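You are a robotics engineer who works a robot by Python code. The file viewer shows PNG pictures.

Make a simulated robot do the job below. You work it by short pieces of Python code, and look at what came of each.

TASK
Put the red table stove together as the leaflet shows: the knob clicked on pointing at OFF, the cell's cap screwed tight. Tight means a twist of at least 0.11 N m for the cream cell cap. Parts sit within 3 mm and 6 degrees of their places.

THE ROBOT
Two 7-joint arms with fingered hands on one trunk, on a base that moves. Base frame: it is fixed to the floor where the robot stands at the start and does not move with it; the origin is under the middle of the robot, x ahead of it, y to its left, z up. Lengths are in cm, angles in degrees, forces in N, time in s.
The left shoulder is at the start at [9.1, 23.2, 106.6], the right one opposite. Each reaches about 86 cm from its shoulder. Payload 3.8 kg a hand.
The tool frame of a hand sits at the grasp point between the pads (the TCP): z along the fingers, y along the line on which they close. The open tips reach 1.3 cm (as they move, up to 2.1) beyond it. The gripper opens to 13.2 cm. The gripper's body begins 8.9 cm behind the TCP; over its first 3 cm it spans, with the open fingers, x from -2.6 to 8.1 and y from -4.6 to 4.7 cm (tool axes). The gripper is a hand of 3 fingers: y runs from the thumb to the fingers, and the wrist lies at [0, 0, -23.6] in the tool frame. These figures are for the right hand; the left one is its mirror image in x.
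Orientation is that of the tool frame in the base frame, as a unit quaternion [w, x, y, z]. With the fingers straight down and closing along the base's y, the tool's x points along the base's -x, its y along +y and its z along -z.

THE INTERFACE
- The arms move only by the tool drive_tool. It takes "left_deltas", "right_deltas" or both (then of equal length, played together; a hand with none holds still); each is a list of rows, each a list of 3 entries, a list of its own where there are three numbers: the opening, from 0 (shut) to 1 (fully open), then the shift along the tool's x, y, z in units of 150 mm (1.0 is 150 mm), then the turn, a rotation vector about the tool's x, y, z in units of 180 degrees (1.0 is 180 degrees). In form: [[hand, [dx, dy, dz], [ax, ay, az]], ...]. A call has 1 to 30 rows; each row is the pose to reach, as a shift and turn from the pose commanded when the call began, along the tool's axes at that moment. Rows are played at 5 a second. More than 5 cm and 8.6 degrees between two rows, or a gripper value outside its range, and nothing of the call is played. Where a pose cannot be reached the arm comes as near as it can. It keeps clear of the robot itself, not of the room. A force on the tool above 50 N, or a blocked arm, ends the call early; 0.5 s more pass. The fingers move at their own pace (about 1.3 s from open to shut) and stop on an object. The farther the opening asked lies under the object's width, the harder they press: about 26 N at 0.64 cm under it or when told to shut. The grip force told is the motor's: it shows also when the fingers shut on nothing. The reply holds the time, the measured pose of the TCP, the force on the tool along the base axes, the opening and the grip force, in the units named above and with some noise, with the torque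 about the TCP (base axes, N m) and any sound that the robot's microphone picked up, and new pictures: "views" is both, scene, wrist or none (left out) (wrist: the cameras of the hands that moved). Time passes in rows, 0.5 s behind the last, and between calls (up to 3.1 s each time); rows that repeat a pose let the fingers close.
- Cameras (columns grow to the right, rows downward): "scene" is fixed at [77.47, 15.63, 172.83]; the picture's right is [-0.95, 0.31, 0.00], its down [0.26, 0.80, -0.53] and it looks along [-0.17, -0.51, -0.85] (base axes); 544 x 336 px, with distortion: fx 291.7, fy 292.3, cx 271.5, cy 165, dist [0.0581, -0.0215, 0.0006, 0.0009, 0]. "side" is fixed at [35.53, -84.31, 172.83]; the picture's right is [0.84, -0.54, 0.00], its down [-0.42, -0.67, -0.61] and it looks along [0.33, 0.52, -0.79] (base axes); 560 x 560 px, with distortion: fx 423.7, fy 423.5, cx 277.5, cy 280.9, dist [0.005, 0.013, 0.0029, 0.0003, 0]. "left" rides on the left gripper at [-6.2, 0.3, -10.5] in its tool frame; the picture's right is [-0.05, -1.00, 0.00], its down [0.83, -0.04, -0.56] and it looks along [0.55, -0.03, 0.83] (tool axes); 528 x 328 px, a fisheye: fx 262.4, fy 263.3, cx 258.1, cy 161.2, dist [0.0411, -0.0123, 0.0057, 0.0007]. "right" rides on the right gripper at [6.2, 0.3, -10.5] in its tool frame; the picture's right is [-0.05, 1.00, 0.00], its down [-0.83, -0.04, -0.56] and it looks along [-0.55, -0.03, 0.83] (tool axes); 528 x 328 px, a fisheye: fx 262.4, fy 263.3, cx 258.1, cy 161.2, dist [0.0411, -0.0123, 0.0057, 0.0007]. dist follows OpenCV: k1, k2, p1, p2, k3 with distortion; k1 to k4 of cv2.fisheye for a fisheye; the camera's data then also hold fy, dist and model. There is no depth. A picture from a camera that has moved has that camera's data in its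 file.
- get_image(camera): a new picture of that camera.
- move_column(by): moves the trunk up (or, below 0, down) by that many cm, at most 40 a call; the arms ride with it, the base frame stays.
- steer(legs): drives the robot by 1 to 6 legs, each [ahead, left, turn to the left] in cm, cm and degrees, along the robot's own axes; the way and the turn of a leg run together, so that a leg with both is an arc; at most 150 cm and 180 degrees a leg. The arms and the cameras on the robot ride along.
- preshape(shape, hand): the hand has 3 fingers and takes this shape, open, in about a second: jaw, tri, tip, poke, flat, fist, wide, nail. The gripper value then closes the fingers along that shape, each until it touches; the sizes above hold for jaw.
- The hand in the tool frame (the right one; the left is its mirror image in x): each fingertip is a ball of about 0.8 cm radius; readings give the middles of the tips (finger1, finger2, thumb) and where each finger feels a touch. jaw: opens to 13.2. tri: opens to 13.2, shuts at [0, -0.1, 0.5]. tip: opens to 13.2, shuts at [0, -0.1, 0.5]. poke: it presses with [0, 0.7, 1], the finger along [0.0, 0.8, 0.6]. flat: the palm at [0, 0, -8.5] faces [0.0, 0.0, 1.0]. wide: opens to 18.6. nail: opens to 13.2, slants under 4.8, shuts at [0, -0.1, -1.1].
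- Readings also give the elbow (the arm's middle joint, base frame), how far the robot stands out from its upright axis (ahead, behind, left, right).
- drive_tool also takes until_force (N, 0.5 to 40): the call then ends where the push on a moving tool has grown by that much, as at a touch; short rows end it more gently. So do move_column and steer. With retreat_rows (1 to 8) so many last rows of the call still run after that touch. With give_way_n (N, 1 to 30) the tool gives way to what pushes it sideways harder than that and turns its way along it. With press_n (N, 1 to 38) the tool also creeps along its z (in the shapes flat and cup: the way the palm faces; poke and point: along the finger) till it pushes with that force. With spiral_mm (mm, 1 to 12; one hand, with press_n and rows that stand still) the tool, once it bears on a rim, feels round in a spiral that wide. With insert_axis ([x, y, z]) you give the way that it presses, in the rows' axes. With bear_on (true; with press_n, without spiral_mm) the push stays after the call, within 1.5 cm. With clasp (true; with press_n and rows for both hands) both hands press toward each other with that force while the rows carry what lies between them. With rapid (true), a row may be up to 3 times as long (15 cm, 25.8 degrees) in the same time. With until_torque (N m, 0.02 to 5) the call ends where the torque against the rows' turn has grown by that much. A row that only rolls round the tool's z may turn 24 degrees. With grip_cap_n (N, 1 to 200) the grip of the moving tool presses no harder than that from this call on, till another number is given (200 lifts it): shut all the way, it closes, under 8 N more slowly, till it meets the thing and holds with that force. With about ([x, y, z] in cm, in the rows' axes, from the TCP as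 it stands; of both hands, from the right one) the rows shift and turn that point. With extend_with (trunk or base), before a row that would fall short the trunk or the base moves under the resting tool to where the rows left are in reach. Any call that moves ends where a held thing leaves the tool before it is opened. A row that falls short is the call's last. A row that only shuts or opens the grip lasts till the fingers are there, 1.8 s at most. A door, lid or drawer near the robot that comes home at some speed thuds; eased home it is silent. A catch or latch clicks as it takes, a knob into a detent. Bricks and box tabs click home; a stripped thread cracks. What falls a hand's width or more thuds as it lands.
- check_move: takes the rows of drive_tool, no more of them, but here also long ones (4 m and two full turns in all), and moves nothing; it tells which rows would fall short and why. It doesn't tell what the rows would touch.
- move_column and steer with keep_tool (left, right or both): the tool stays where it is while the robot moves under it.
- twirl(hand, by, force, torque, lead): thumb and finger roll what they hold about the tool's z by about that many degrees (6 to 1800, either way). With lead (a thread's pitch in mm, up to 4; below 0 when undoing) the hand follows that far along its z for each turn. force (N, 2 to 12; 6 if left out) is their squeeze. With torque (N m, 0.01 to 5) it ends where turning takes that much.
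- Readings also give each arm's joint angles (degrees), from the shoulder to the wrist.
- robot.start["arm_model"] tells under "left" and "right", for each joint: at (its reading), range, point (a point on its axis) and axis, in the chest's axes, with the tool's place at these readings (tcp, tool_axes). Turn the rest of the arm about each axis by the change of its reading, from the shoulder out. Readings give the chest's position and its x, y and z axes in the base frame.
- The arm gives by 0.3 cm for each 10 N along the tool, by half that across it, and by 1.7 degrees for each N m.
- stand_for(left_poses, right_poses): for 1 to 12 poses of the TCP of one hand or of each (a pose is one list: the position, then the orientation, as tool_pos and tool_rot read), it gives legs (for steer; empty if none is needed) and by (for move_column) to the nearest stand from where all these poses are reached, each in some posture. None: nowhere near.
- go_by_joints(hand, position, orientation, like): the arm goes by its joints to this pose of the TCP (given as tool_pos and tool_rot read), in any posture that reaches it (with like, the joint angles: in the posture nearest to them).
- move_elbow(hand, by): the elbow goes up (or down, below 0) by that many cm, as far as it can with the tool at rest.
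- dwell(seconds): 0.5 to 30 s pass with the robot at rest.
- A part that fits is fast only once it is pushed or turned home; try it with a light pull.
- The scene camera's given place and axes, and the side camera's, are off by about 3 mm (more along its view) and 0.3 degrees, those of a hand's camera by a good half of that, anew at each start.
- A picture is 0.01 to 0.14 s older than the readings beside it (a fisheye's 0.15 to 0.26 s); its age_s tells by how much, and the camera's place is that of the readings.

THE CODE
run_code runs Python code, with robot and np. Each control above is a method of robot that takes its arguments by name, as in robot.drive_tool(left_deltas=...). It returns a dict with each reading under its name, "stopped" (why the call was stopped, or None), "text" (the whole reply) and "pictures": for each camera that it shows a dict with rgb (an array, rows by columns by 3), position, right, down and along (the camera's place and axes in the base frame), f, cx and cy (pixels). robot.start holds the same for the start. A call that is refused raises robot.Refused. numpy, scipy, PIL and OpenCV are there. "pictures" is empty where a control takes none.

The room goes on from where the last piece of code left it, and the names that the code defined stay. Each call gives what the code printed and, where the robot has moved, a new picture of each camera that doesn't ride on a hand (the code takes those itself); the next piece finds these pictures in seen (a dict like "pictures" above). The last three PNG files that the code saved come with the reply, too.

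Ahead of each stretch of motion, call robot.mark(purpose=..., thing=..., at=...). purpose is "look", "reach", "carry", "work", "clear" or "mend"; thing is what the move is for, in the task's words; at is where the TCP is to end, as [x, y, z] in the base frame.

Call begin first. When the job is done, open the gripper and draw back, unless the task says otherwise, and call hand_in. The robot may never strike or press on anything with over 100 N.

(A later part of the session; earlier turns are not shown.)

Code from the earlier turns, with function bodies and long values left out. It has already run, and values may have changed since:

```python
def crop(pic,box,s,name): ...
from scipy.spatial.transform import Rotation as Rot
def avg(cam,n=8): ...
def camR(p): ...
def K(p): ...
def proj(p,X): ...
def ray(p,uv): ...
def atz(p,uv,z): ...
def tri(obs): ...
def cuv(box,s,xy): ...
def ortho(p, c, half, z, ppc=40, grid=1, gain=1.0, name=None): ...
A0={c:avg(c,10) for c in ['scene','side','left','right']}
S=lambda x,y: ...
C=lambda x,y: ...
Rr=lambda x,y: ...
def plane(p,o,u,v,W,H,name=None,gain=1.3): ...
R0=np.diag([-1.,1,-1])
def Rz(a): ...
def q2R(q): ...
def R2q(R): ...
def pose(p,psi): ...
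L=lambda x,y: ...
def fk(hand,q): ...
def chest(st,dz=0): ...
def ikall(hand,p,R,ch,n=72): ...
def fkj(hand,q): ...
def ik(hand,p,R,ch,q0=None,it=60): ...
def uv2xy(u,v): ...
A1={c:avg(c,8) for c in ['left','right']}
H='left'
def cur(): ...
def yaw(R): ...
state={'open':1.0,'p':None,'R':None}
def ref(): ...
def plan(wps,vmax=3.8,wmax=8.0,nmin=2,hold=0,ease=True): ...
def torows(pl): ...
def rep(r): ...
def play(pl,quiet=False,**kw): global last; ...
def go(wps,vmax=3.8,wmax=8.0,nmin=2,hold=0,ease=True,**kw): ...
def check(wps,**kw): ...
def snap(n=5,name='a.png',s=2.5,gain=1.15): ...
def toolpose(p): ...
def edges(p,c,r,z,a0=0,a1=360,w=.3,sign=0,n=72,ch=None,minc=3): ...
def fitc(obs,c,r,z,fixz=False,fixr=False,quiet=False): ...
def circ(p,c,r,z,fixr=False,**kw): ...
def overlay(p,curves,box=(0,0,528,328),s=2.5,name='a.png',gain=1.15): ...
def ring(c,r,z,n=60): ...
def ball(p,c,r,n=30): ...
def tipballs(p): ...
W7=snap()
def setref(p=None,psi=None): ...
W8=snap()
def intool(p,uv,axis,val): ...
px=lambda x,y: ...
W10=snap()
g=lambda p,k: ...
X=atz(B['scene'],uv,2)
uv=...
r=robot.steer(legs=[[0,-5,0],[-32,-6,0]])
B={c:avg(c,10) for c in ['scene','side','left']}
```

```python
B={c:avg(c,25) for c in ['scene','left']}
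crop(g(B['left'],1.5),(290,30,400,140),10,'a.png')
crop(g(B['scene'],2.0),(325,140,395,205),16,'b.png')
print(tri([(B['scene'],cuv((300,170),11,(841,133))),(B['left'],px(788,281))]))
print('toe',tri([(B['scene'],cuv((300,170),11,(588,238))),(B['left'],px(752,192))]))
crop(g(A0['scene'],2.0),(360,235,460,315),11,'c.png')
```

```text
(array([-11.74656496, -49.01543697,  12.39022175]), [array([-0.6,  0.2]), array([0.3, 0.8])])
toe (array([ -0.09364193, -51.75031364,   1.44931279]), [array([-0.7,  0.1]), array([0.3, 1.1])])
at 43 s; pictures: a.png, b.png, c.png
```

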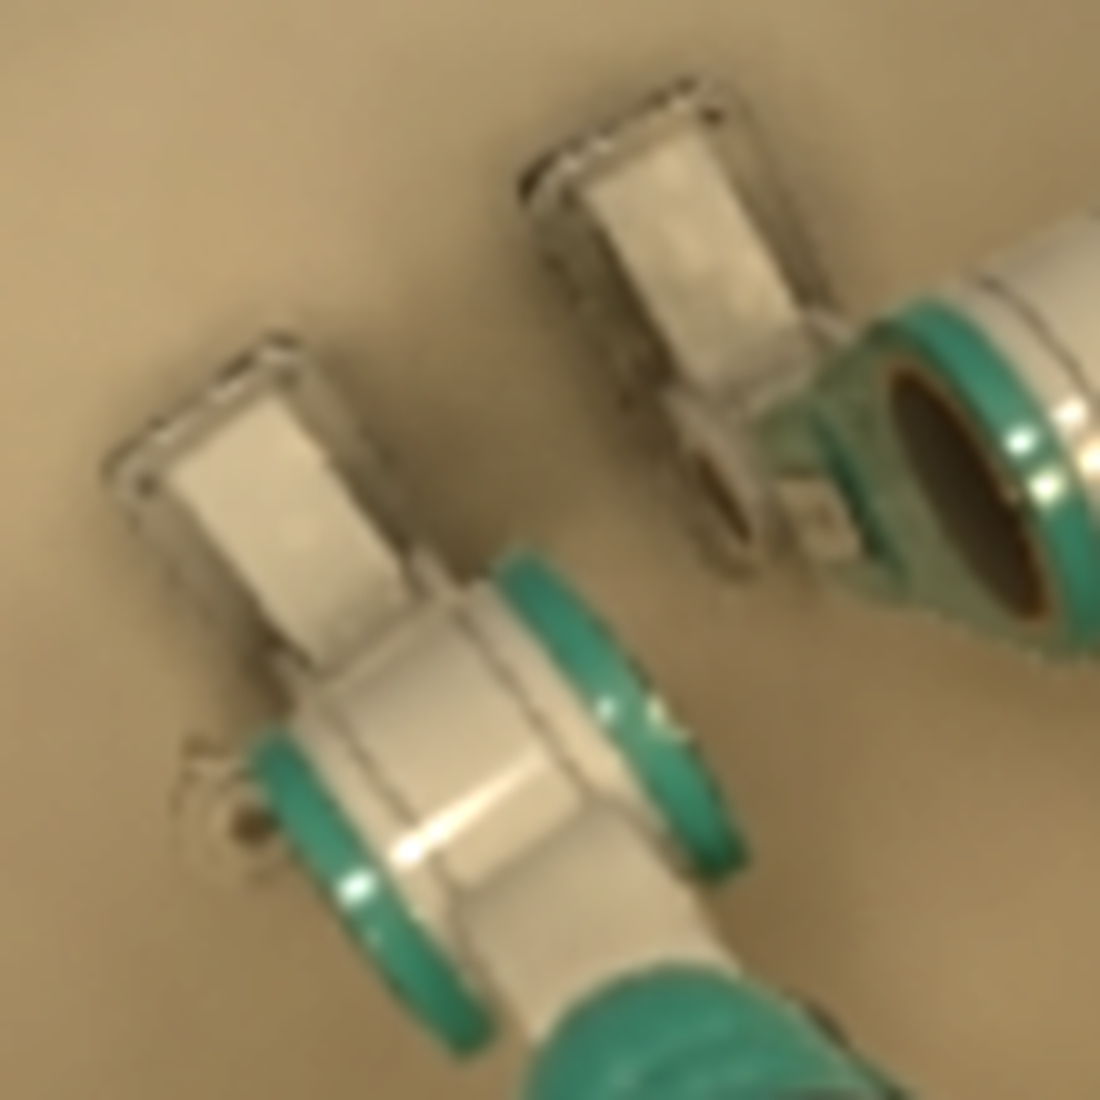

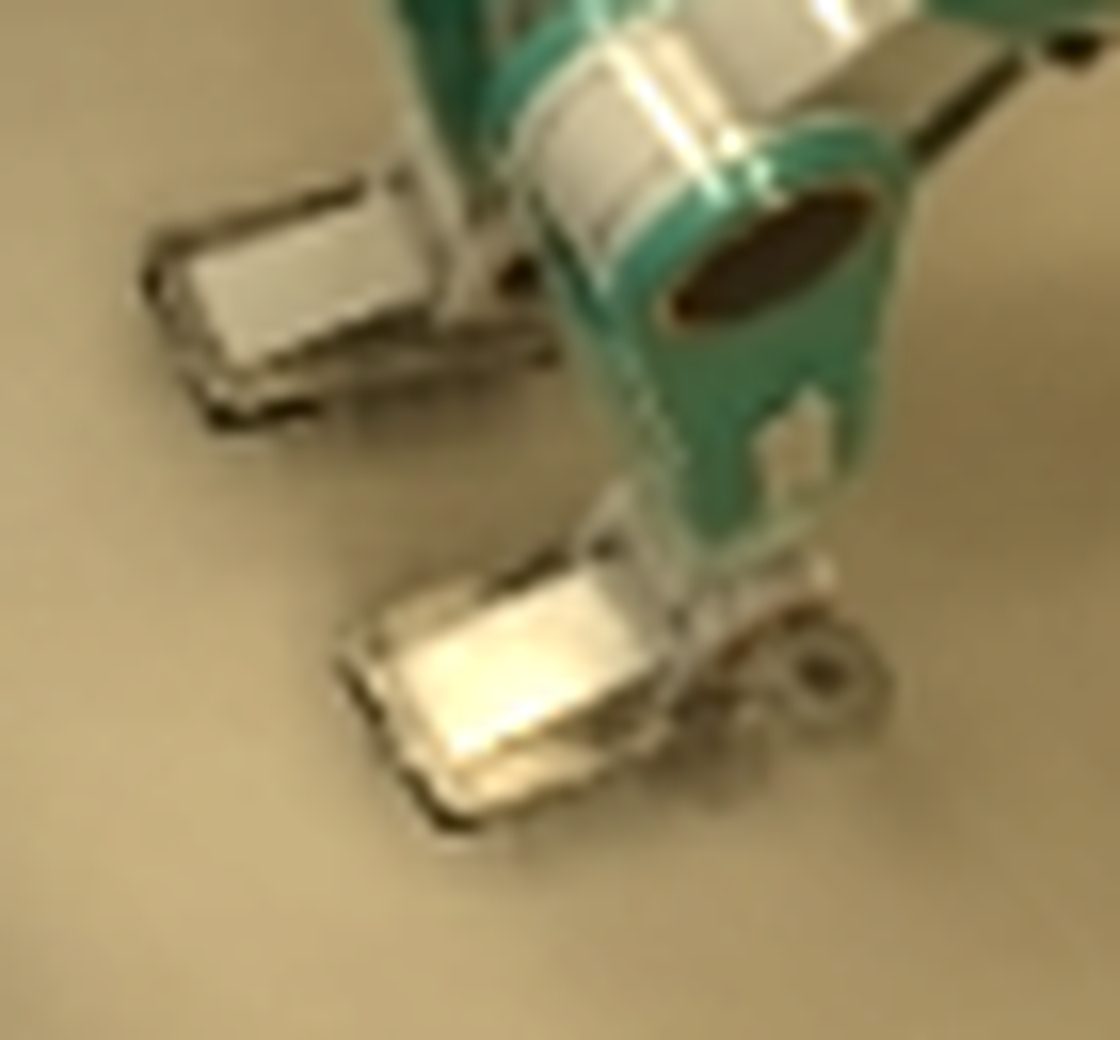

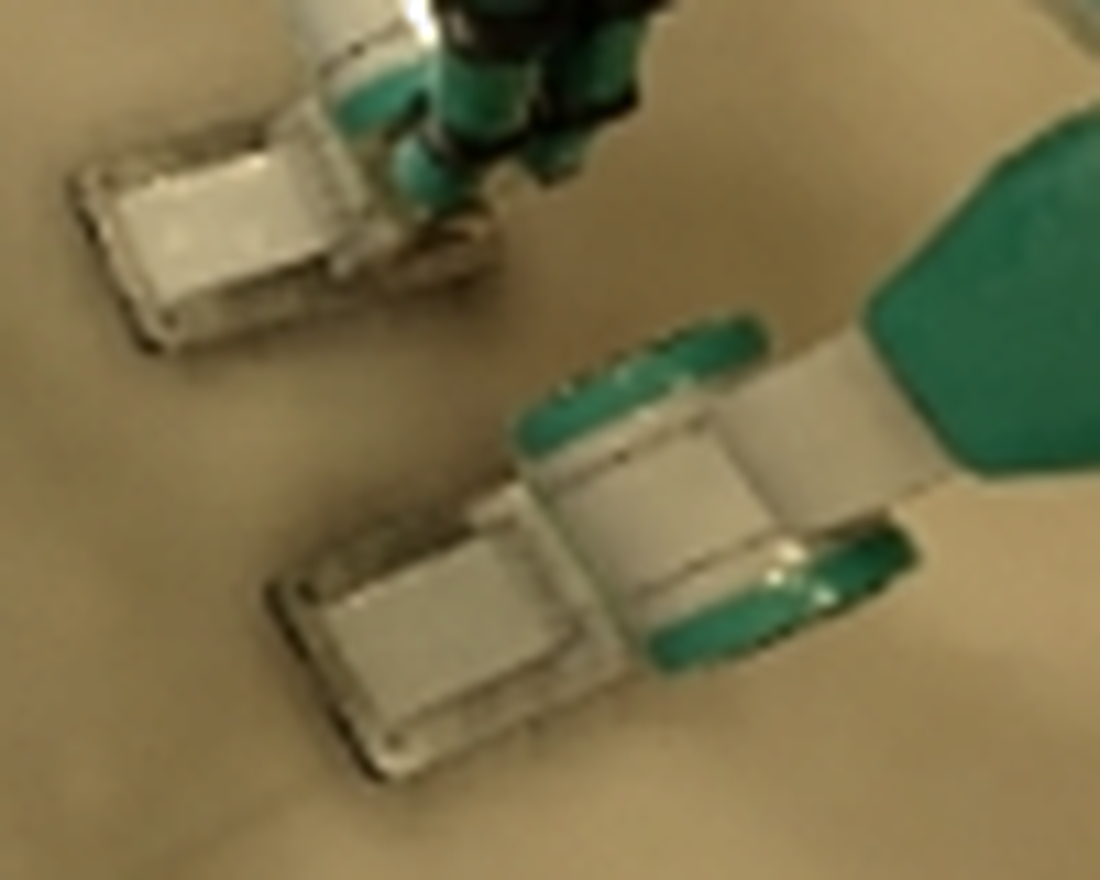

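```python
def Rtilt(psi,rv): return Rot.from_rotvec(rv,degrees=True).as_matrix()@Rz(psi)@R0
PB=np.array([-11.75,-49.0,11.5])
def cm(poses,o=.45):
    p0,Rc=cur()
    rows=[[o,[float(v) for v in Rc.T@(np.array(p)-p0)/15],[float(v) for v in Rot.from_matrix(Rc.T@R).as_rotvec()/np.pi]] for p,R in poses]
    return robot.check_move(**{H+'_deltas':rows})
for beta in (0,15,30,45,60):
    for psi in (90,0):
        R=Rtilt(psi,[-beta,0,0])
        s=robot.stand_for(left_poses=[list(map(float,PB))+R2q(R)])
        print(beta,psi,s['text'].replace('\n',' '))
        try: print('     ',cm([((15,-30,60),Rtilt(psi/2,[0,0,0])),(PB,R)])['text'].replace('\n',' | '))
        except robot.Refused as e: print('ref',e)
```

```text
0 90 legs: [] by: -30.0
      left hand would fall short: row 1, 2 (row 1: joint 4, 6 at its end (1 is at the shoulder); short by 27.9 cm and 56.0 degrees; the last pose is in reach with the trunk moved by -15.0 cm; with extend_with the robot looks for a place from which the rows are in reach) | left fingertips at the last pose, as now bent (base frame): [[-16.7, -47.8, 11.0], [-16.7, -50.2, 11.1], [-6.7, -49.0, 11.2]]
0 0 legs: [[7.5, 0.0, 0.0]] by: -30.0
      left hand would fall short: row 1, 2 (row 1: joint 4, 6 at its end (1 is at the shoulder); short by 27.3 cm and 25.0 degrees; no clear posture reaches the last pose from here; it does with the base -7.1 cm ahead and -7.1 to the left and the trunk moved by -15.0; with extend_with the robot looks for a place from which the rows are in reach) | left fingertips at the last pose, as now bent (base frame): [[-10.6, -44.1, 11.0], [-13.0, -44.1, 11.1], [-11.8, -54.1, 11.2]]
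15 90 legs: [] by: -30.0
      left hand would fall short: row 1, 2 (row 1: joint 4, 6 at its end (1 is at the shoulder); short by 27.9 cm and 56.0 degrees; the last pose is in reach with the trunk moved by -15.0 cm; with extend_with the robot looks for a place from which the rows are in reach) | left fingertips at the last pose, as now bent (base frame): [[-16.7, -48.0, 10.7], [-16.7, -50.3, 11.4], [-6.7, -49.1, 11.2]]
15 0 legs: [[0.0, -7.5, 0.0]] by: -30.0
      left hand would fall short: row 1, 2 (row 1: joint 4, 6 at its end (1 is at the shoulder); short by 27.3 cm and 25.0 degrees; no clear posture reaches the last pose from here; it does with the base -7.1 cm ahead and -7.1 to the left and the trunk moved by -15.0; with extend_with the robot looks for a place from which the rows are in reach) | left fingertips at the last pose, as now bent (base frame): [[-10.6, -44.4, 9.7], [-13.0, -44.4, 9.8], [-11.8, -54.0, 12.5]]
30 90 legs: [] by: -30.0
      left hand would fall short: row 1, 2 (row 1: joint 4, 6 at its end (1 is at the shoulder); short by 27.9 cm and 56.0 degrees; the last pose is in reach with the trunk moved by -20.0 cm; with extend_with the robot looks for a place from which the rows are in reach) | left fingertips at the last pose, as now bent (base frame): [[-16.7, -48.2, 10.5], [-16.7, -50.3, 11.8], [-6.7, -49.2, 11.2]]
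30 0 legs: [[0.0, -7.5, 0.0]] by: -30.0
      left hand would fall short: row 1, 2 (row 1: joint 4, 6 at its end (1 is at the shoulder); short by 27.3 cm and 25.0 degrees; no clear posture reaches the last pose from here; it does with the base -7.1 cm ahead and -7.1 to the left and the trunk moved by -30.0; with extend_with the robot looks for a place from which the rows are in reach) | left fingertips at the last pose, as now bent (base frame): [[-10.6, -45.0, 8.6], [-13.0, -45.0, 8.7], [-11.8, -53.6, 13.8]]
45 90 legs: [[-30.0, 0.0, 0.0]] by: -30.0
      left hand would fall short: row 1, 2 (row 1: joint 4, 6 at its end (1 is at the shoulder); short by 27.9 cm and 56.0 degrees; the last pose is in reach with the trunk moved by -25.0 cm; with extend_with the robot looks for a place from which the rows are in reach) | left fingertips at the last pose, as now bent (base frame): [[-16.7, -48.6, 10.3], [-16.7, -50.2, 12.1], [-6.7, -49.3, 11.3]]
45 0 legs: [[-15.0, -7.5, 0.0]] by: -30.0
      left hand would fall short: row 1, 2 (row 1: joint 4, 6 at its end (1 is at the shoulder); short by 27.3 cm and 25.0 degrees; no clear posture reaches the last pose from here; it does with the base 0.0 cm ahead and -10.0 to the left and the trunk moved by -30.0; with extend_with the robot looks for a place from which the rows are in reach) | left fingertips at the last pose, as now bent (base frame): [[-10.6, -46.0, 7.7], [-13.0, -45.9, 7.8], [-11.8, -52.9, 14.9]]
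60 90 legs: [[-30.0, 0.0, 0.0]] by: -30.0
      left hand would fall short: row 1, 2 (row 1: joint 4, 6 at its end (1 is at the shoulder); short by 27.9 cm and 56.0 degrees; the last pose is in reach with the trunk moved by -30.0 cm; with extend_with the robot looks for a place from which the rows are in reach) | left fingertips at the last pose, as now bent (base frame): [[-16.7, -48.9, 10.3], [-16.7, -50.0, 12.4], [-6.7, -49.3, 11.4]]
60 0 legs: [[-30.0, 7.5, 0.0]] by: -30.0
      left hand would fall short: row 1, 2 (row 1: joint 4, 6 at its end (1 is at the shoulder); short by 27.3 cm and 25.0 degrees; no clear posture reaches the last pose from here; it does with the base 0.0 cm ahead and -10.0 to the left and the trunk moved by -30.0; with extend_with the robot looks for a place from which the rows are in reach) | left fingertips at the last pose, as now bent (base frame): [[-10.6, -47.1, 7.0], [-13.0, -47.0, 7.1], [-11.8, -51.9, 15.8]]
at 43 s; pictures: scene, side
```

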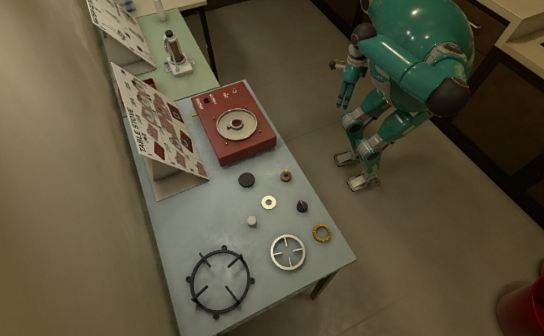

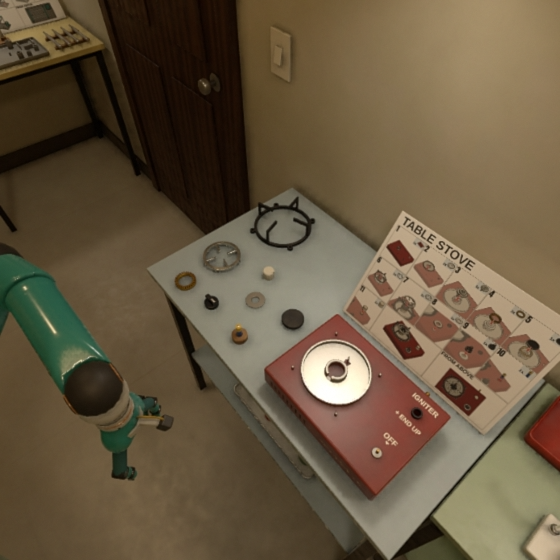

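```python
robot.mark(purpose='mend',thing='burner base',at=[-11.7,-49,12])
r=robot.move_column(by=-25); last=r; print(r['text'])
B={c:avg(c,12) for c in ['scene','left']}
crop(g(B['left'],1.4),(0,0,528,328),2.5,'a.png')
crop(g(B['scene'],1.8),(300,20,480,220),6,'b.png')
```

```text
time_s: 47.6
left_tool_pos: [27.61, -51.04, 70.08]
left_tool_rot: [0.006, 0.341, 0.94, -0.002]
left_contact_force: [-0.2, 0.0, -0.1]
left_wrist_torque: [-0.02, -0.04, 0.02]
left_width: 8.12
left_finger_force: 0.0
left_shape: wide
left_fingertips: [[-1.27, 4.93, 0.61], [1.21, 4.85, 0.54], [0.06, -5.13, 0.45]]
left_joint angles: [119.7, 68.9, -35.5, 139.1, -63.2, 111.5, -27.0]
left_elbow: [30.9, -24.07, 81.28]
right_tool_pos: [33.15, -111.37, 86.0]
right_tool_rot: [0.0, 0.001, 1.0, -0.001]
right_contact_force: [-0.3, 0.2, 0.2]
right_wrist_torque: [0.02, 0.01, -0.01]
right_width: 13.2
right_finger_force: 0.0
right_shape: jaw
right_fingertips: [[1.18, 7.35, 0.44], [-1.23, 7.3, 0.46], [0.02, -7.47, 0.4]]
right_joint angles: [71.7, 135.2, -8.4, 92.2, -50.2, 107.6, 104.1]
right_elbow: [5.81, -115.89, 98.72]
trunk travel left (down, up): [-10.5, 37.7]
robot x, y, heading: [-9.83, -67.06, 0.2]
stands out: [48.3, 30.4, 50.4, 56.4]
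chest position: [0.45, -66.93, 80.28]
chest axes: [[0.7159, 0.0008, -0.6982], [-0.0011, 1.0, 0.0], [0.6982, 0.0008, 0.7159]]
at 48 s; pictures: scene, side, a.png, b.png
```

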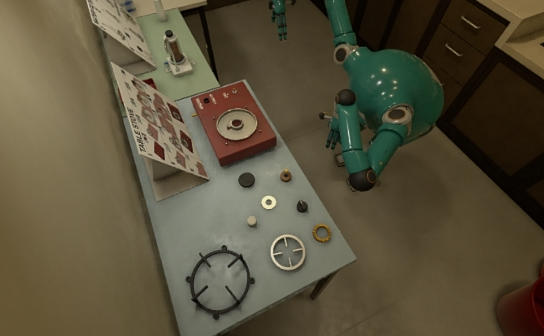

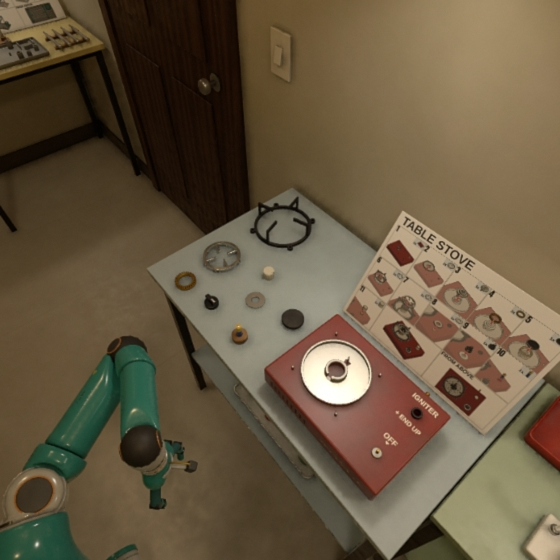

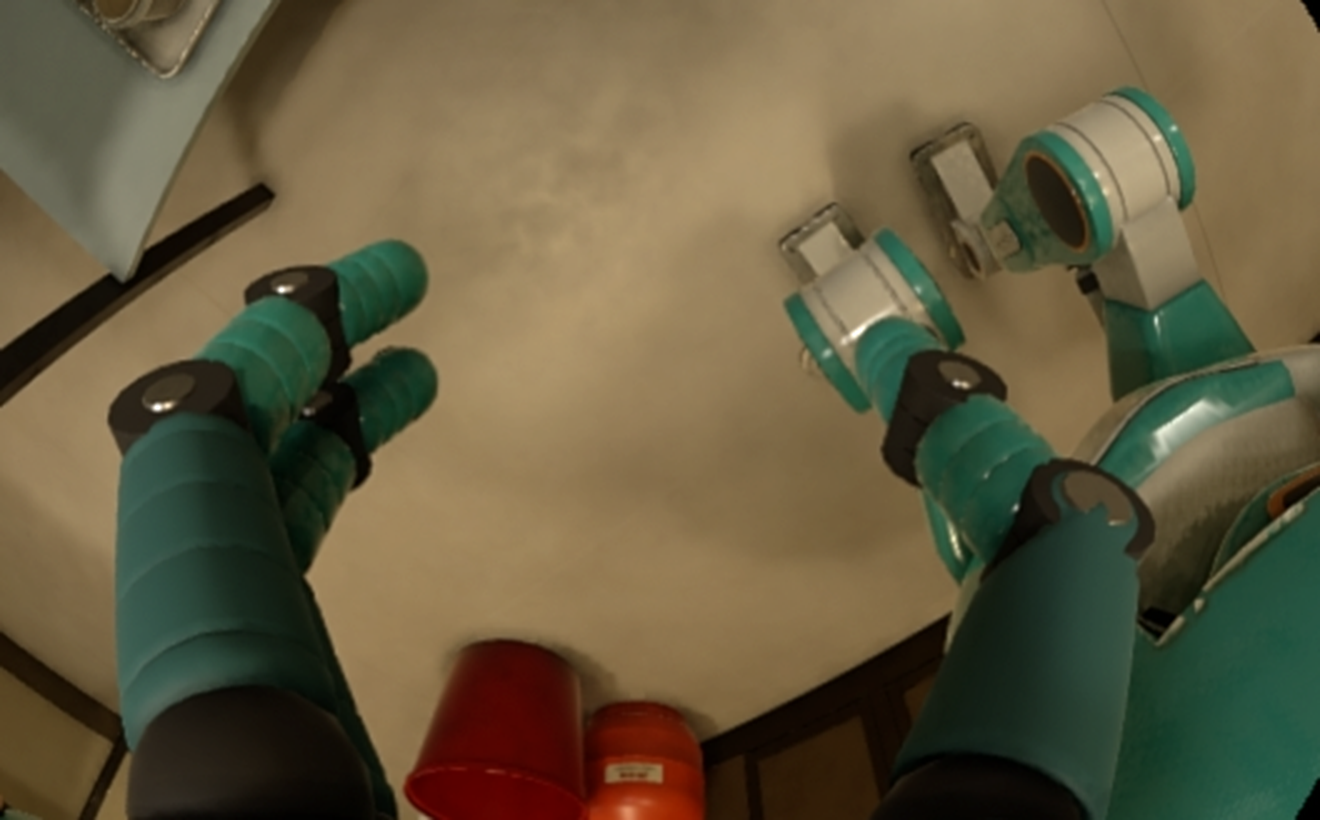

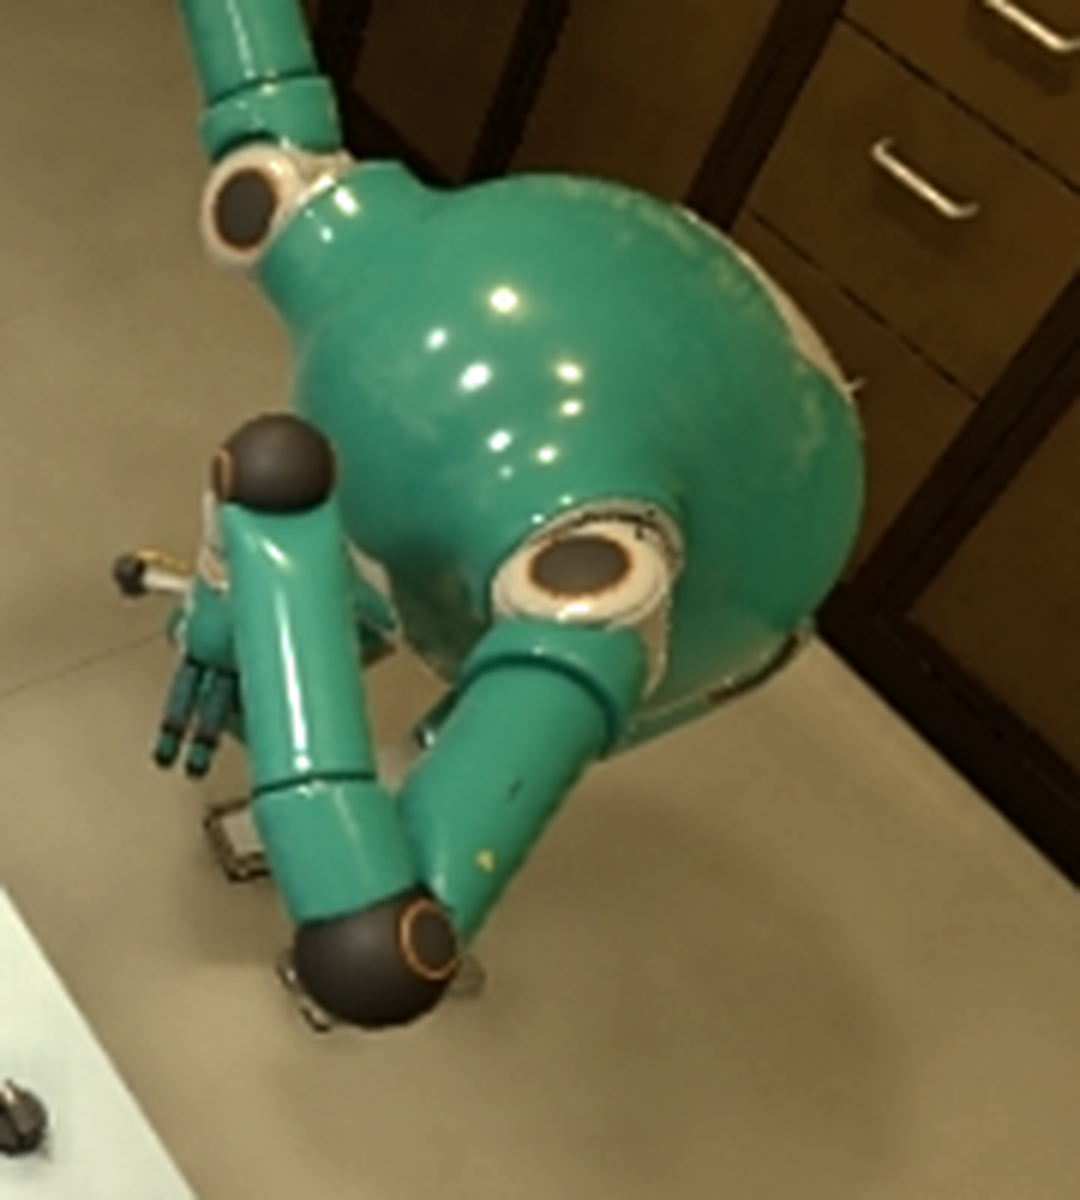

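```python
setref(); state['open']=.45
wps=[((27,-46,52),-5,None),((13,-36,32),45,None,[-8,0,0]),((-6,-37,22),80,None,[-15,0,0]),((-11.75,-43.5,18.5),90,None,[-15,0,0])]
r=check(wps)
ch=(np.array(last['chest position']),np.array(last['chest axes']).T)
q=np.array(last['left_joint angles'])
for p,R,o in plan(wps)[1::3]:
    q,e,el,mg=ik('left',p,R,ch,q0=q,it=25); print(p.round(),q.round(),round(e,2),el.round(),round(mg))
for beta in (0,8,15):
  print(beta,check(wps+[((-11.75,-49,11),90,None,[-beta,0,0])])['text'][:0])
```

```text
23 rows
left hand would fall short: row 3, 4, 5, 6, 7, 8, 9, 10, 11, 12, 13, 14, 15, 16, 17, 18, 19, 20, 21, 22, 23 (row 3: joint 4, 6 at its end (1 is at the shoulder); short by 1.3 cm and 2.0 degrees; another posture of the arm reaches the last pose; with extend_with the robot looks for a place from which the rows are in reach)
left fingertips at the last pose, as now bent (base frame): [[-16.2, -42.8, 17.2], [-16.2, -45.0, 18.0], [-6.2, -43.9, 17.8]]
[ 28. -50.  66.] [126.  80. -54. 143. -68.  98. -28.] 0.0 [ 28. -21.  85.] 1
[ 27. -47.  56.] [110.  86. -63. 144. -90.  87. -13.] 3.66 [ 24. -17.  81.] 0
[ 25. -43.  46.] [  89.   92.  -69.  144. -113.   74.    3.] 4.09 [ 19. -14.  78.] 0
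[ 19. -38.  38.] [  66.   99.  -73.  144. -135.   55.   20.] 2.25 [ 14. -12.  79.] 0
[ 12. -36.  31.] [  30.   93.  -58.  138. -157.   43.   42.] 0.0 [  8. -11.  75.] 6
[  2. -36.  26.] [ -14.   62.  -20.  128. -154.   41.   21.] 0.0 [-12. -15.  70.] 10
[ -8. -38.  21.] [ -24.   38.  -13.  115. -147.   35.    3.] 0.0 [-23. -24.  69.] 17
[-12. -44.  18.] [ -26.   15.   -9.  109. -150.   38.  -11.] 0.0 [-27. -35.  67.] 14
25 rows
left hand would fall short: row 3, 4, 5, 6, 7, 8, 9, 10, 11, 12, 13, 14, 15, 16, 17, 18, 19, 20, 21, 22, 23, 24, 25 (row 3: joint 4, 6 at its end (1 is at the shoulder); short by 1.6 cm and 3.0 degrees; no clear posture reaches the last pose from here; it does with the base -14.1 cm ahead and -14.1 to the left; with extend_with the robot looks for a place from which the rows are in reach)
left fingertips at the last pose, as now bent (base frame): [[-16.2, -48.1, 10.0], [-16.2, -50.5, 10.2], [-6.2, -49.3, 10.3]]
0 
25 rows
left hand would fall short: row 3, 4, 5, 6, 7, 8, 9, 10, 11, 12, 13, 14, 15, 16, 17, 18, 19, 20, 21, 22, 23, 24, 25 (row 3: joint 4, 6 at its end (1 is at the shoulder); short by 1.6 cm and 3.0 degrees; no clear posture reaches the last pose from here; it does with the base -14.1 cm ahead and -14.1 to the left; with extend_with the robot looks for a place from which the rows are in reach)
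left fingertips at the last pose, as now bent (base frame): [[-16.2, -48.2, 9.9], [-16.2, -50.6, 10.3], [-6.2, -49.4, 10.3]]
8 
25 rows
left hand would fall short: row 3, 4, 5, 6, 7, 8, 9, 10, 11, 12, 13, 14, 15, 16, 17, 18, 19, 20, 21, 22, 23, 24, 25 (row 3: joint 4, 6 at its end (1 is at the shoulder); short by 1.6 cm and 3.0 degrees; no clear posture reaches the last pose from here; it does with the base -14.1 cm ahead and -14.1 to the left; with extend_with the robot looks for a place from which the rows are in reach)
left fingertips at the last pose, as now bent (base frame): [[-16.2, -48.3, 9.8], [-16.2, -50.6, 10.5], [-6.2, -49.4, 10.3]]
15
at 48 s; pictures: scene, side
```

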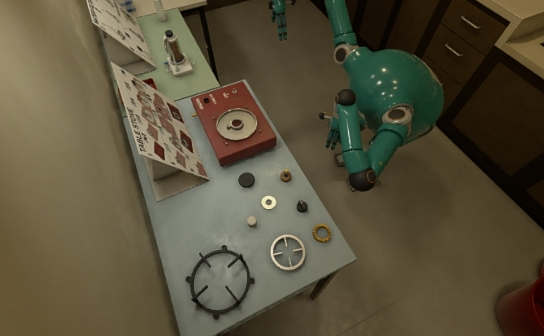

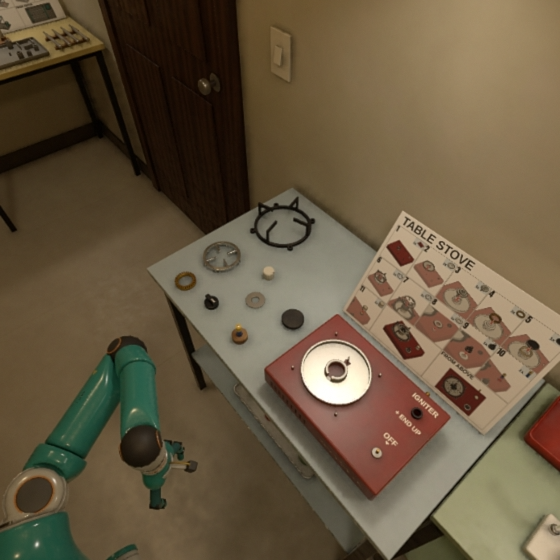

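```python
wps=[((35,-46,54),-10,None),((31,-37,31),30,None,[0,0,0]),((10,-33,19),65,None,[-8,0,0]),((-8,-38,18),85,None,[-10,0,0]),((-11.75,-44,18),90,None,[-10,0,0])]
r=check(wps)
q=np.array(last['left_joint angles'])
for p,R,o in plan(wps)[1::3]:
    q,e,el,mg=ik('left',p,R,ch,q0=q,it=25); print(p.round(),q.round(),round(e,2),el.round(),round(mg))
for beta in (0,10):
 for z in (12.5,11.7):
  print(beta,z,check(wps+[((-11.75,-49,z),90,None,[-beta,0,0])])['text'][:0])
```

```text
28 rows
every row is in reach
left fingertips at the last pose, as now bent (base frame): [[-16.2, -43.2, 16.8], [-16.2, -45.5, 17.4], [-6.2, -44.3, 17.3]]
[ 30. -50.  67.] [128.  80. -56. 138. -69.  98. -33.] 0.0 [ 28. -21.  85.] 6
[ 35. -47.  58.] [118.  84. -68. 134. -86.  88. -28.] 0.0 [ 26. -19.  82.] 10
[ 35. -44.  47.] [ 105.   86.  -75.  132. -102.   76.  -16.] 0.0 [ 24. -17.  79.] 12
[ 33. -39.  37.] [  92.   86.  -81.  126. -116.   63.   -2.] 0.0 [ 22. -16.  75.] 18
[ 29. -36.  28.] [  77.   83.  -83.  118. -128.   52.   17.] 0.0 [ 19. -15.  71.] 26
[ 20. -34.  22.] [  57.   82.  -77.  116. -144.   40.   37.] 0.0 [ 14. -14.  69.] 20
[ 10. -33.  19.] [  19.   73.  -48.  113. -154.   37.   38.] 0.0 [  2. -13.  66.] 10
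[ -1. -35.  18.] [ -11.   46.  -18.  112. -155.   40.   15.] 0.0 [-17. -20.  65.] 9
[-10. -40.  18.] [ -25.   14.   -5.  110. -155.   41.  -10.] 0.0 [-27. -36.  66.] 9
30 rows
left hand would fall short: row 28, 29, 30 (row 28: the arm would meet the robot's body; short by 1.7 cm and 2.0 degrees; another posture of the arm reaches the last pose; with extend_with the robot looks for a place from which the rows are in reach)
left fingertips at the last pose, as now bent (base frame): [[-16.2, -48.1, 11.5], [-16.2, -50.5, 11.7], [-6.2, -49.3, 11.8]]
0 12.5 
30 rows
left hand would fall short: row 28, 29, 30 (row 28: the arm would meet the robot's body; short by 2.2 cm and 2.0 degrees; another posture of the arm reaches the last pose; with extend_with the robot looks for a place from which the rows are in reach)
left fingertips at the last pose, as now bent (base frame): [[-16.2, -48.1, 10.7], [-16.2, -50.5, 10.9], [-6.2, -49.3, 11.0]]
0 11.7 
30 rows
left hand would fall short: row 29, 30 (row 29: the arm would meet the robot's body; short by 0.8 cm and 0.0 degrees; another posture of the arm reaches the last pose; with extend_with the robot looks for a place from which the rows are in reach)
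left fingertips at the last pose, as now bent (base frame): [[-16.2, -48.2, 11.3], [-16.2, -50.6, 11.9], [-6.2, -49.4, 11.8]]
10 12.5 
30 rows
left hand would fall short: row 29, 30 (row 29: the arm would meet the robot's body; short by 1.0 cm and 0.0 degrees; another posture of the arm reaches the last pose; with extend_with the robot looks for a place from which the rows are in reach)
left fingertips at the last pose, as now bent (base frame): [[-16.2, -48.2, 10.5], [-16.2, -50.6, 11.1], [-6.2, -49.4, 11.0]]
10 11.7
at 48 s; pictures: scene, side
```

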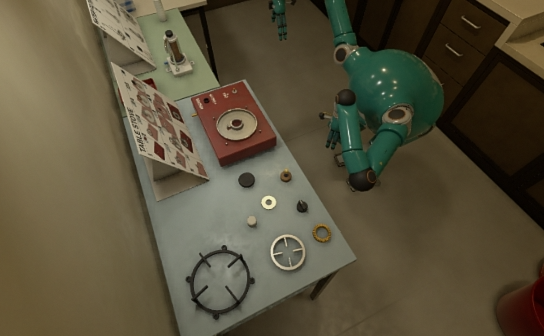

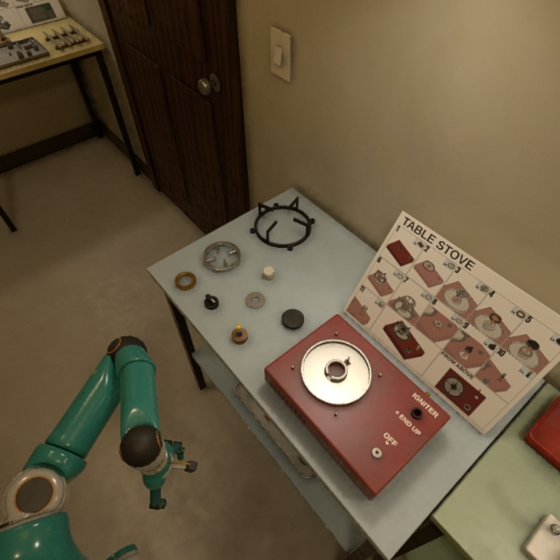

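```python
wps=[((35,-46,54),-10,None),((31,-37,31),30,None,[0,0,0]),((10,-33,19),65,None,[-10,0,0]),((-7,-38,18),85,None,[-15,0,0]),((-11.75,-45.5,17.5),90,None,[-17,0,0])]
r=check(wps)
if 'every row' in r['text']:
    r=go(wps,hold=2)
    F1=snap(n=8,gain=1.4); print(toolpose(F1)[0])
```

```text
28 rows
every row is in reach
left fingertips at the last pose, as now bent (base frame): [[-16.2, -44.8, 16.2], [-16.2, -47.1, 17.0], [-6.2, -45.9, 16.8]]
t 53.9 pos [-11.18 -45.84  16.99] psi 89.9 tilt [-17.2  -0.6] F [0.6, 0.7, 0.5] T [0.02, -0.01, 0.0] w 8.12 grip 0.2 stopped None
   tips [[-1.27, 4.93, 0.61], [1.21, 4.85, 0.54], [0.06, -5.13, 0.45]] q [-20.0, 25.9, -21.2, 105.7, -158.3, 30.6, 9.9]
   | left_mean force: [-0.14, -0.03, 0.11]
   | left joints allow a turn about the tool's z of: [190.0, -90.0]
[-11.23950041 -45.77460785  17.15339684]
at 54 s; pictures: scene, side, a.png
```

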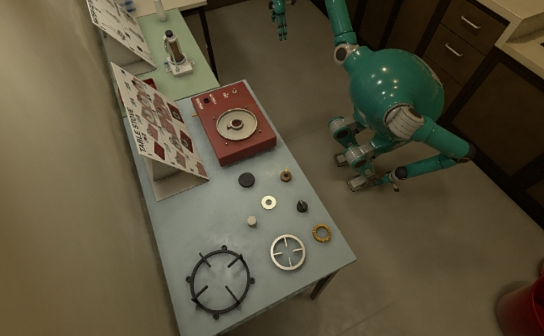

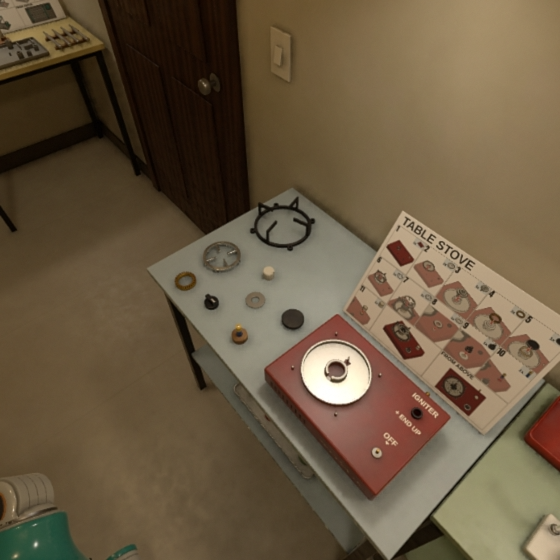

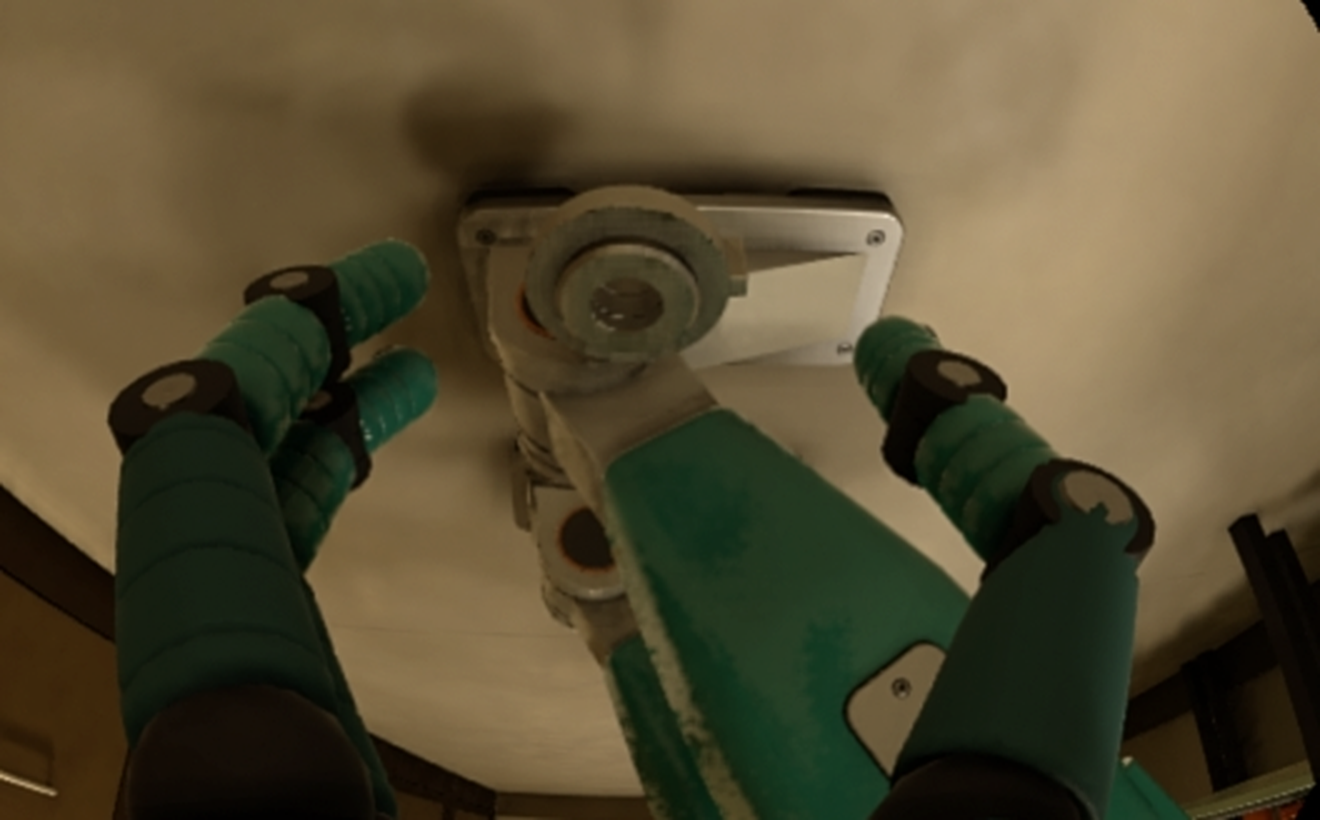

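```python
F1=avg('left',20)
crop(g(F1,2.2),(190,55,320,165),9,'a.png')
ortho(F1,(-11.5,-49),5,12,90,1,2.2,'b.png');
print(F1['position'])
```

```text
[-11.65 -36.76  25.36]
at 54 s; pictures: a.png, b.png
```

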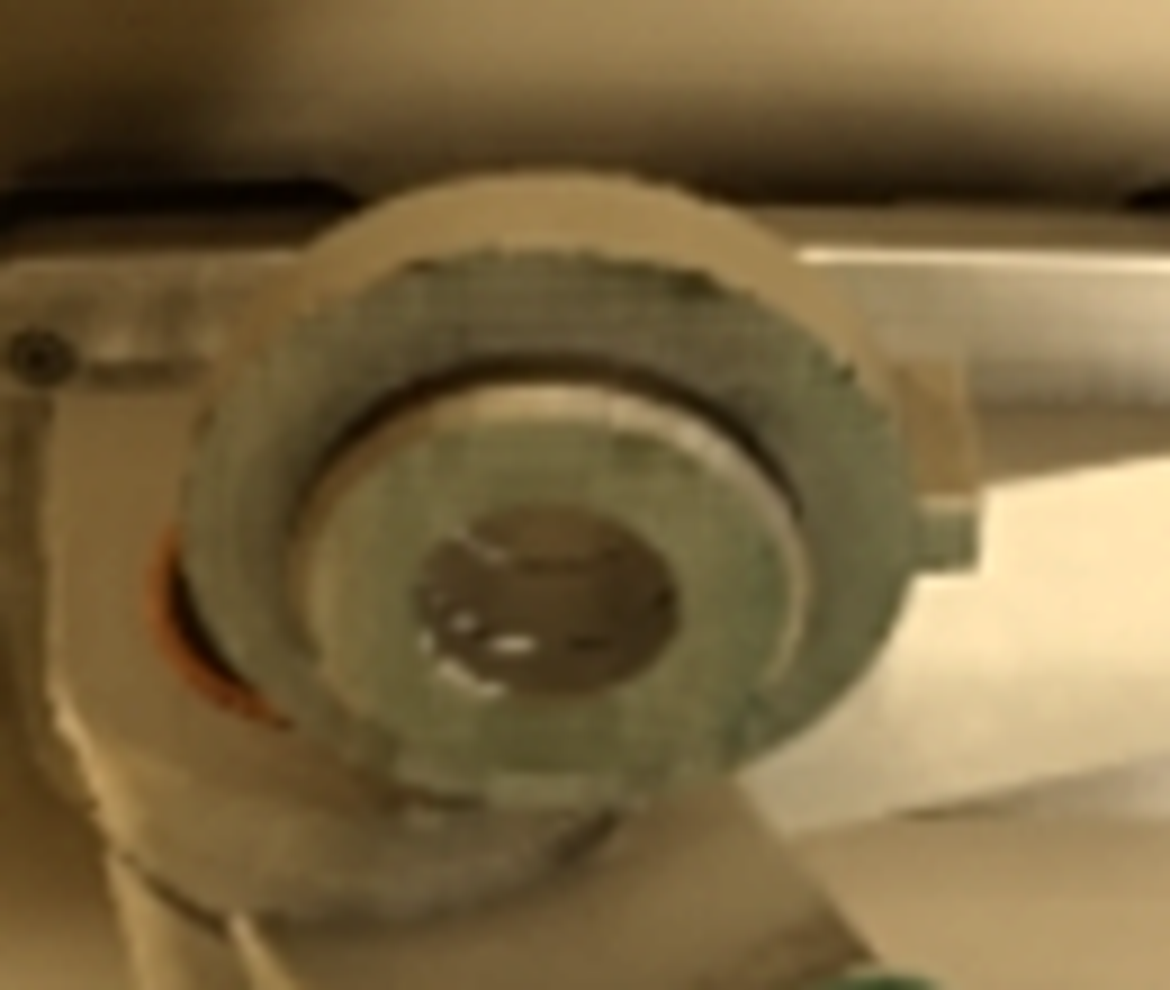

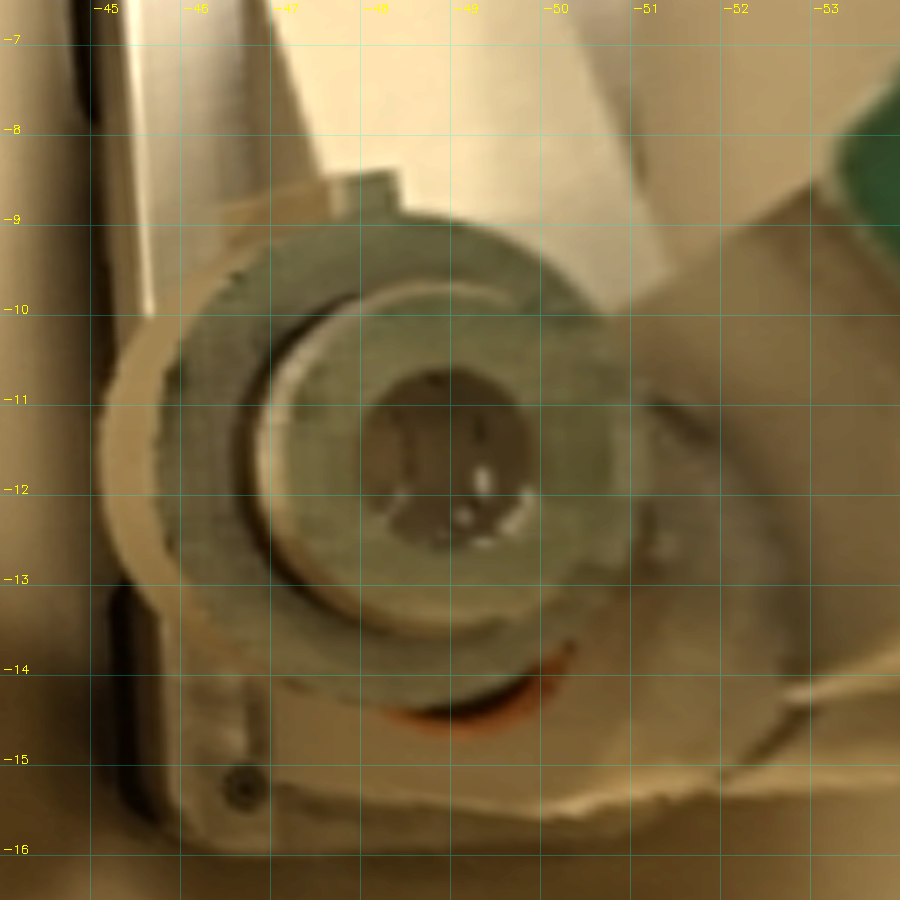

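```python
xf,ef=circ(F1,(-11.63,-49.18),2.93,11.2,fixr=True,a0=-40,a1=130,w=.2,ch=(1,-1,0),sign=1,minc=.5)
def tv(psi,beta): # lean the wrist toward the camera side
    a=np.radians(psi); return list(beta*np.array([-np.sin(a),np.cos(a),0]))
setref(); state['R']=cur()[1]
PB=np.array([-11.63,-49.18,11.15])
import re
for psi in (45,55,65,115,125,135,145):
    o=[]
    for beta in (0,5,10,15,20):
        R=Rtilt(psi,tv(psi,beta)); 
        pl=plan([(PB-5*R[:,2],psi,.40,tv(psi,beta)),(PB,psi,.40,tv(psi,beta))],vmax=2)
        t=robot.check_move(left_deltas=torows(pl))['text']
        o.append('ok' if 'every row' in t else re.search(r'\(row (\d+): (.*?); short by ([\d.]+)',t).group(3)+('J' if 'joint' in t else 'B')+('*' if 'another posture' in t else ''))
    print(psi,o)
```

```text
circle [-11.565 -49.321   2.93   10.971] n 69 mad 0.012
45 ['0.6B', '0.3B', '0.5B', '0.7J', '1.8B']
55 ['0.4B', '0.6B', '0.2B', '1.8J', '0.8B']
65 ['0.9B', '0.5B', '0.3B', 'ok', 'ok']
115 ['0.9B*', '0.3B*', '1.7B*', 'ok', 'ok']
125 ['0.4B', '0.4B', '0.7B', '0.7B', '0.5B']
135 ['0.6B', '0.6B', '1.5B', '0.7B', '0.4B']
145 ['0.3B', '0.3B', '0.5B', '0.8B', '1.7B']
at 54 s; pictures: scene, side
```

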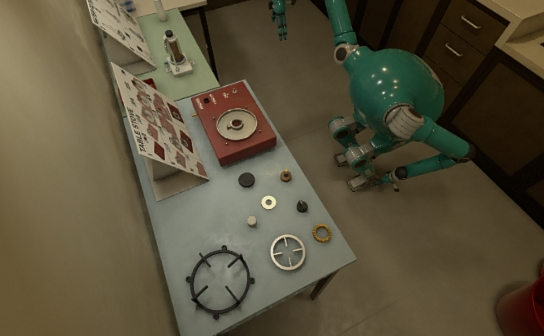

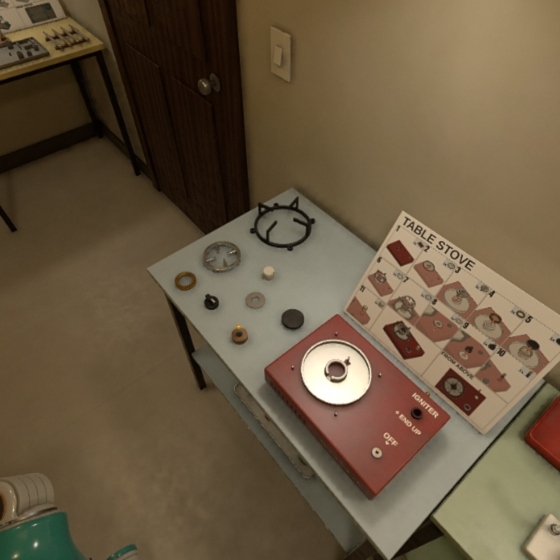

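```python
tp,tR=toolpose(W10)
x,e=circ(W10,(59.7,-41.0),2.93,82.1,fixr=True,sign=-1,a0=70,a1=160,w=.25)
e1=edges(W10,(59.7,-41.0),2.93,82.1,sign=-1,a0=65,a1=160,w=.25); e2=edges(W10,(59.7,-41.0),2.93,82.1,sign=-1,a0=-110,a1=15,w=.15)
fitc([(W10,e1),(W10,e2)],(59.7,-41),2.93,82.1,fixr=True)
x,e=circ(W10,(59.7,-41.0),1.035,82.7,fixr=True,sign=1,w=.3); print(tp)
overlay(W10,[ring((59.7,-41.03),2.93,82.1),ring((59.7,-41.03),2.93,81.1),ring((59.7,-41.03),1.035,82.7)],(160,60,360,210),6,'a.png')
print('electrode',tri([(W7,px(659,197)),(W8,px(1291,590)),(A1['right'],(527-13.3,327-215.3))]))
PB=np.array([-11.58,-49.28,10.55])
for psi in (54,57,60,63):
    o=[]
    for beta in (10,12,14,16,18,22):
        R=Rtilt(psi,tv(psi,beta)); G=PB-.48*R[:,2]
        pl=plan([(G-4*R[:,2],psi,.385,tv(psi,beta)),(G,psi,.385,tv(psi,beta))],vmax=2)
        t=robot.check_move(left_deltas=torows(pl))['text']
        o.append('ok' if 'every row' in t else re.search(r'\(row (\d+): (.*?); short by ([\d.]+)',t).group(1,3)+(len(pl),'J' if 'joint' in t else 'B'))
    print(psi,o)
```

```text
circle [ 60.165 -41.391   2.93   82.761] n 20 mad 0.002
circle [ 59.853 -40.961   2.93   82.191] n 78 mad 0.009
circle [ 59.857 -40.937   1.035  82.789] n 72 mad 0.011
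[ 59.69646365 -40.9854597   82.19382634]
electrode (array([ 71.81407299, -56.05024759,  89.85634202]), [array([ 1.9, -3.4]), array([-1.8,  0.4]), array([0.6, 0.2])])
54 [('5', '0.5', 9, 'B'), ('6', '1.7', 9, 'B'), ('6', '1.4', 9, 'J'), ('6', '0.5', 9, 'J'), ('7', '2.2', 9, 'B'), ('7', '0.3', 10, 'B')]
57 [('5', '0.6', 9, 'B'), ('6', '1.7', 9, 'B'), ('6', '1.2', 9, 'B'), ('7', '1.9', 9, 'B'), ('7', '1.8', 9, 'B'), ('7', '1.0', 9, 'B')]
60 [('5', '0.6', 9, 'B'), ('6', '1.8', 9, 'B'), ('6', '0.8', 9, 'J'), ('7', '1.6', 9, 'B'), ('7', '1.0', 9, 'B'), ('8', '1.4', 9, 'B')]
63 [('5', '1.7', 8, 'B'), ('5', '1.2', 8, 'B'), ('6', '1.5', 8, 'B'), ('7', '0.9', 8, 'B'), ('8', '0.8', 8, 'B'), ('8', '0.5', 8, 'B')]
at 54 s; pictures: scene, side, a.png
```

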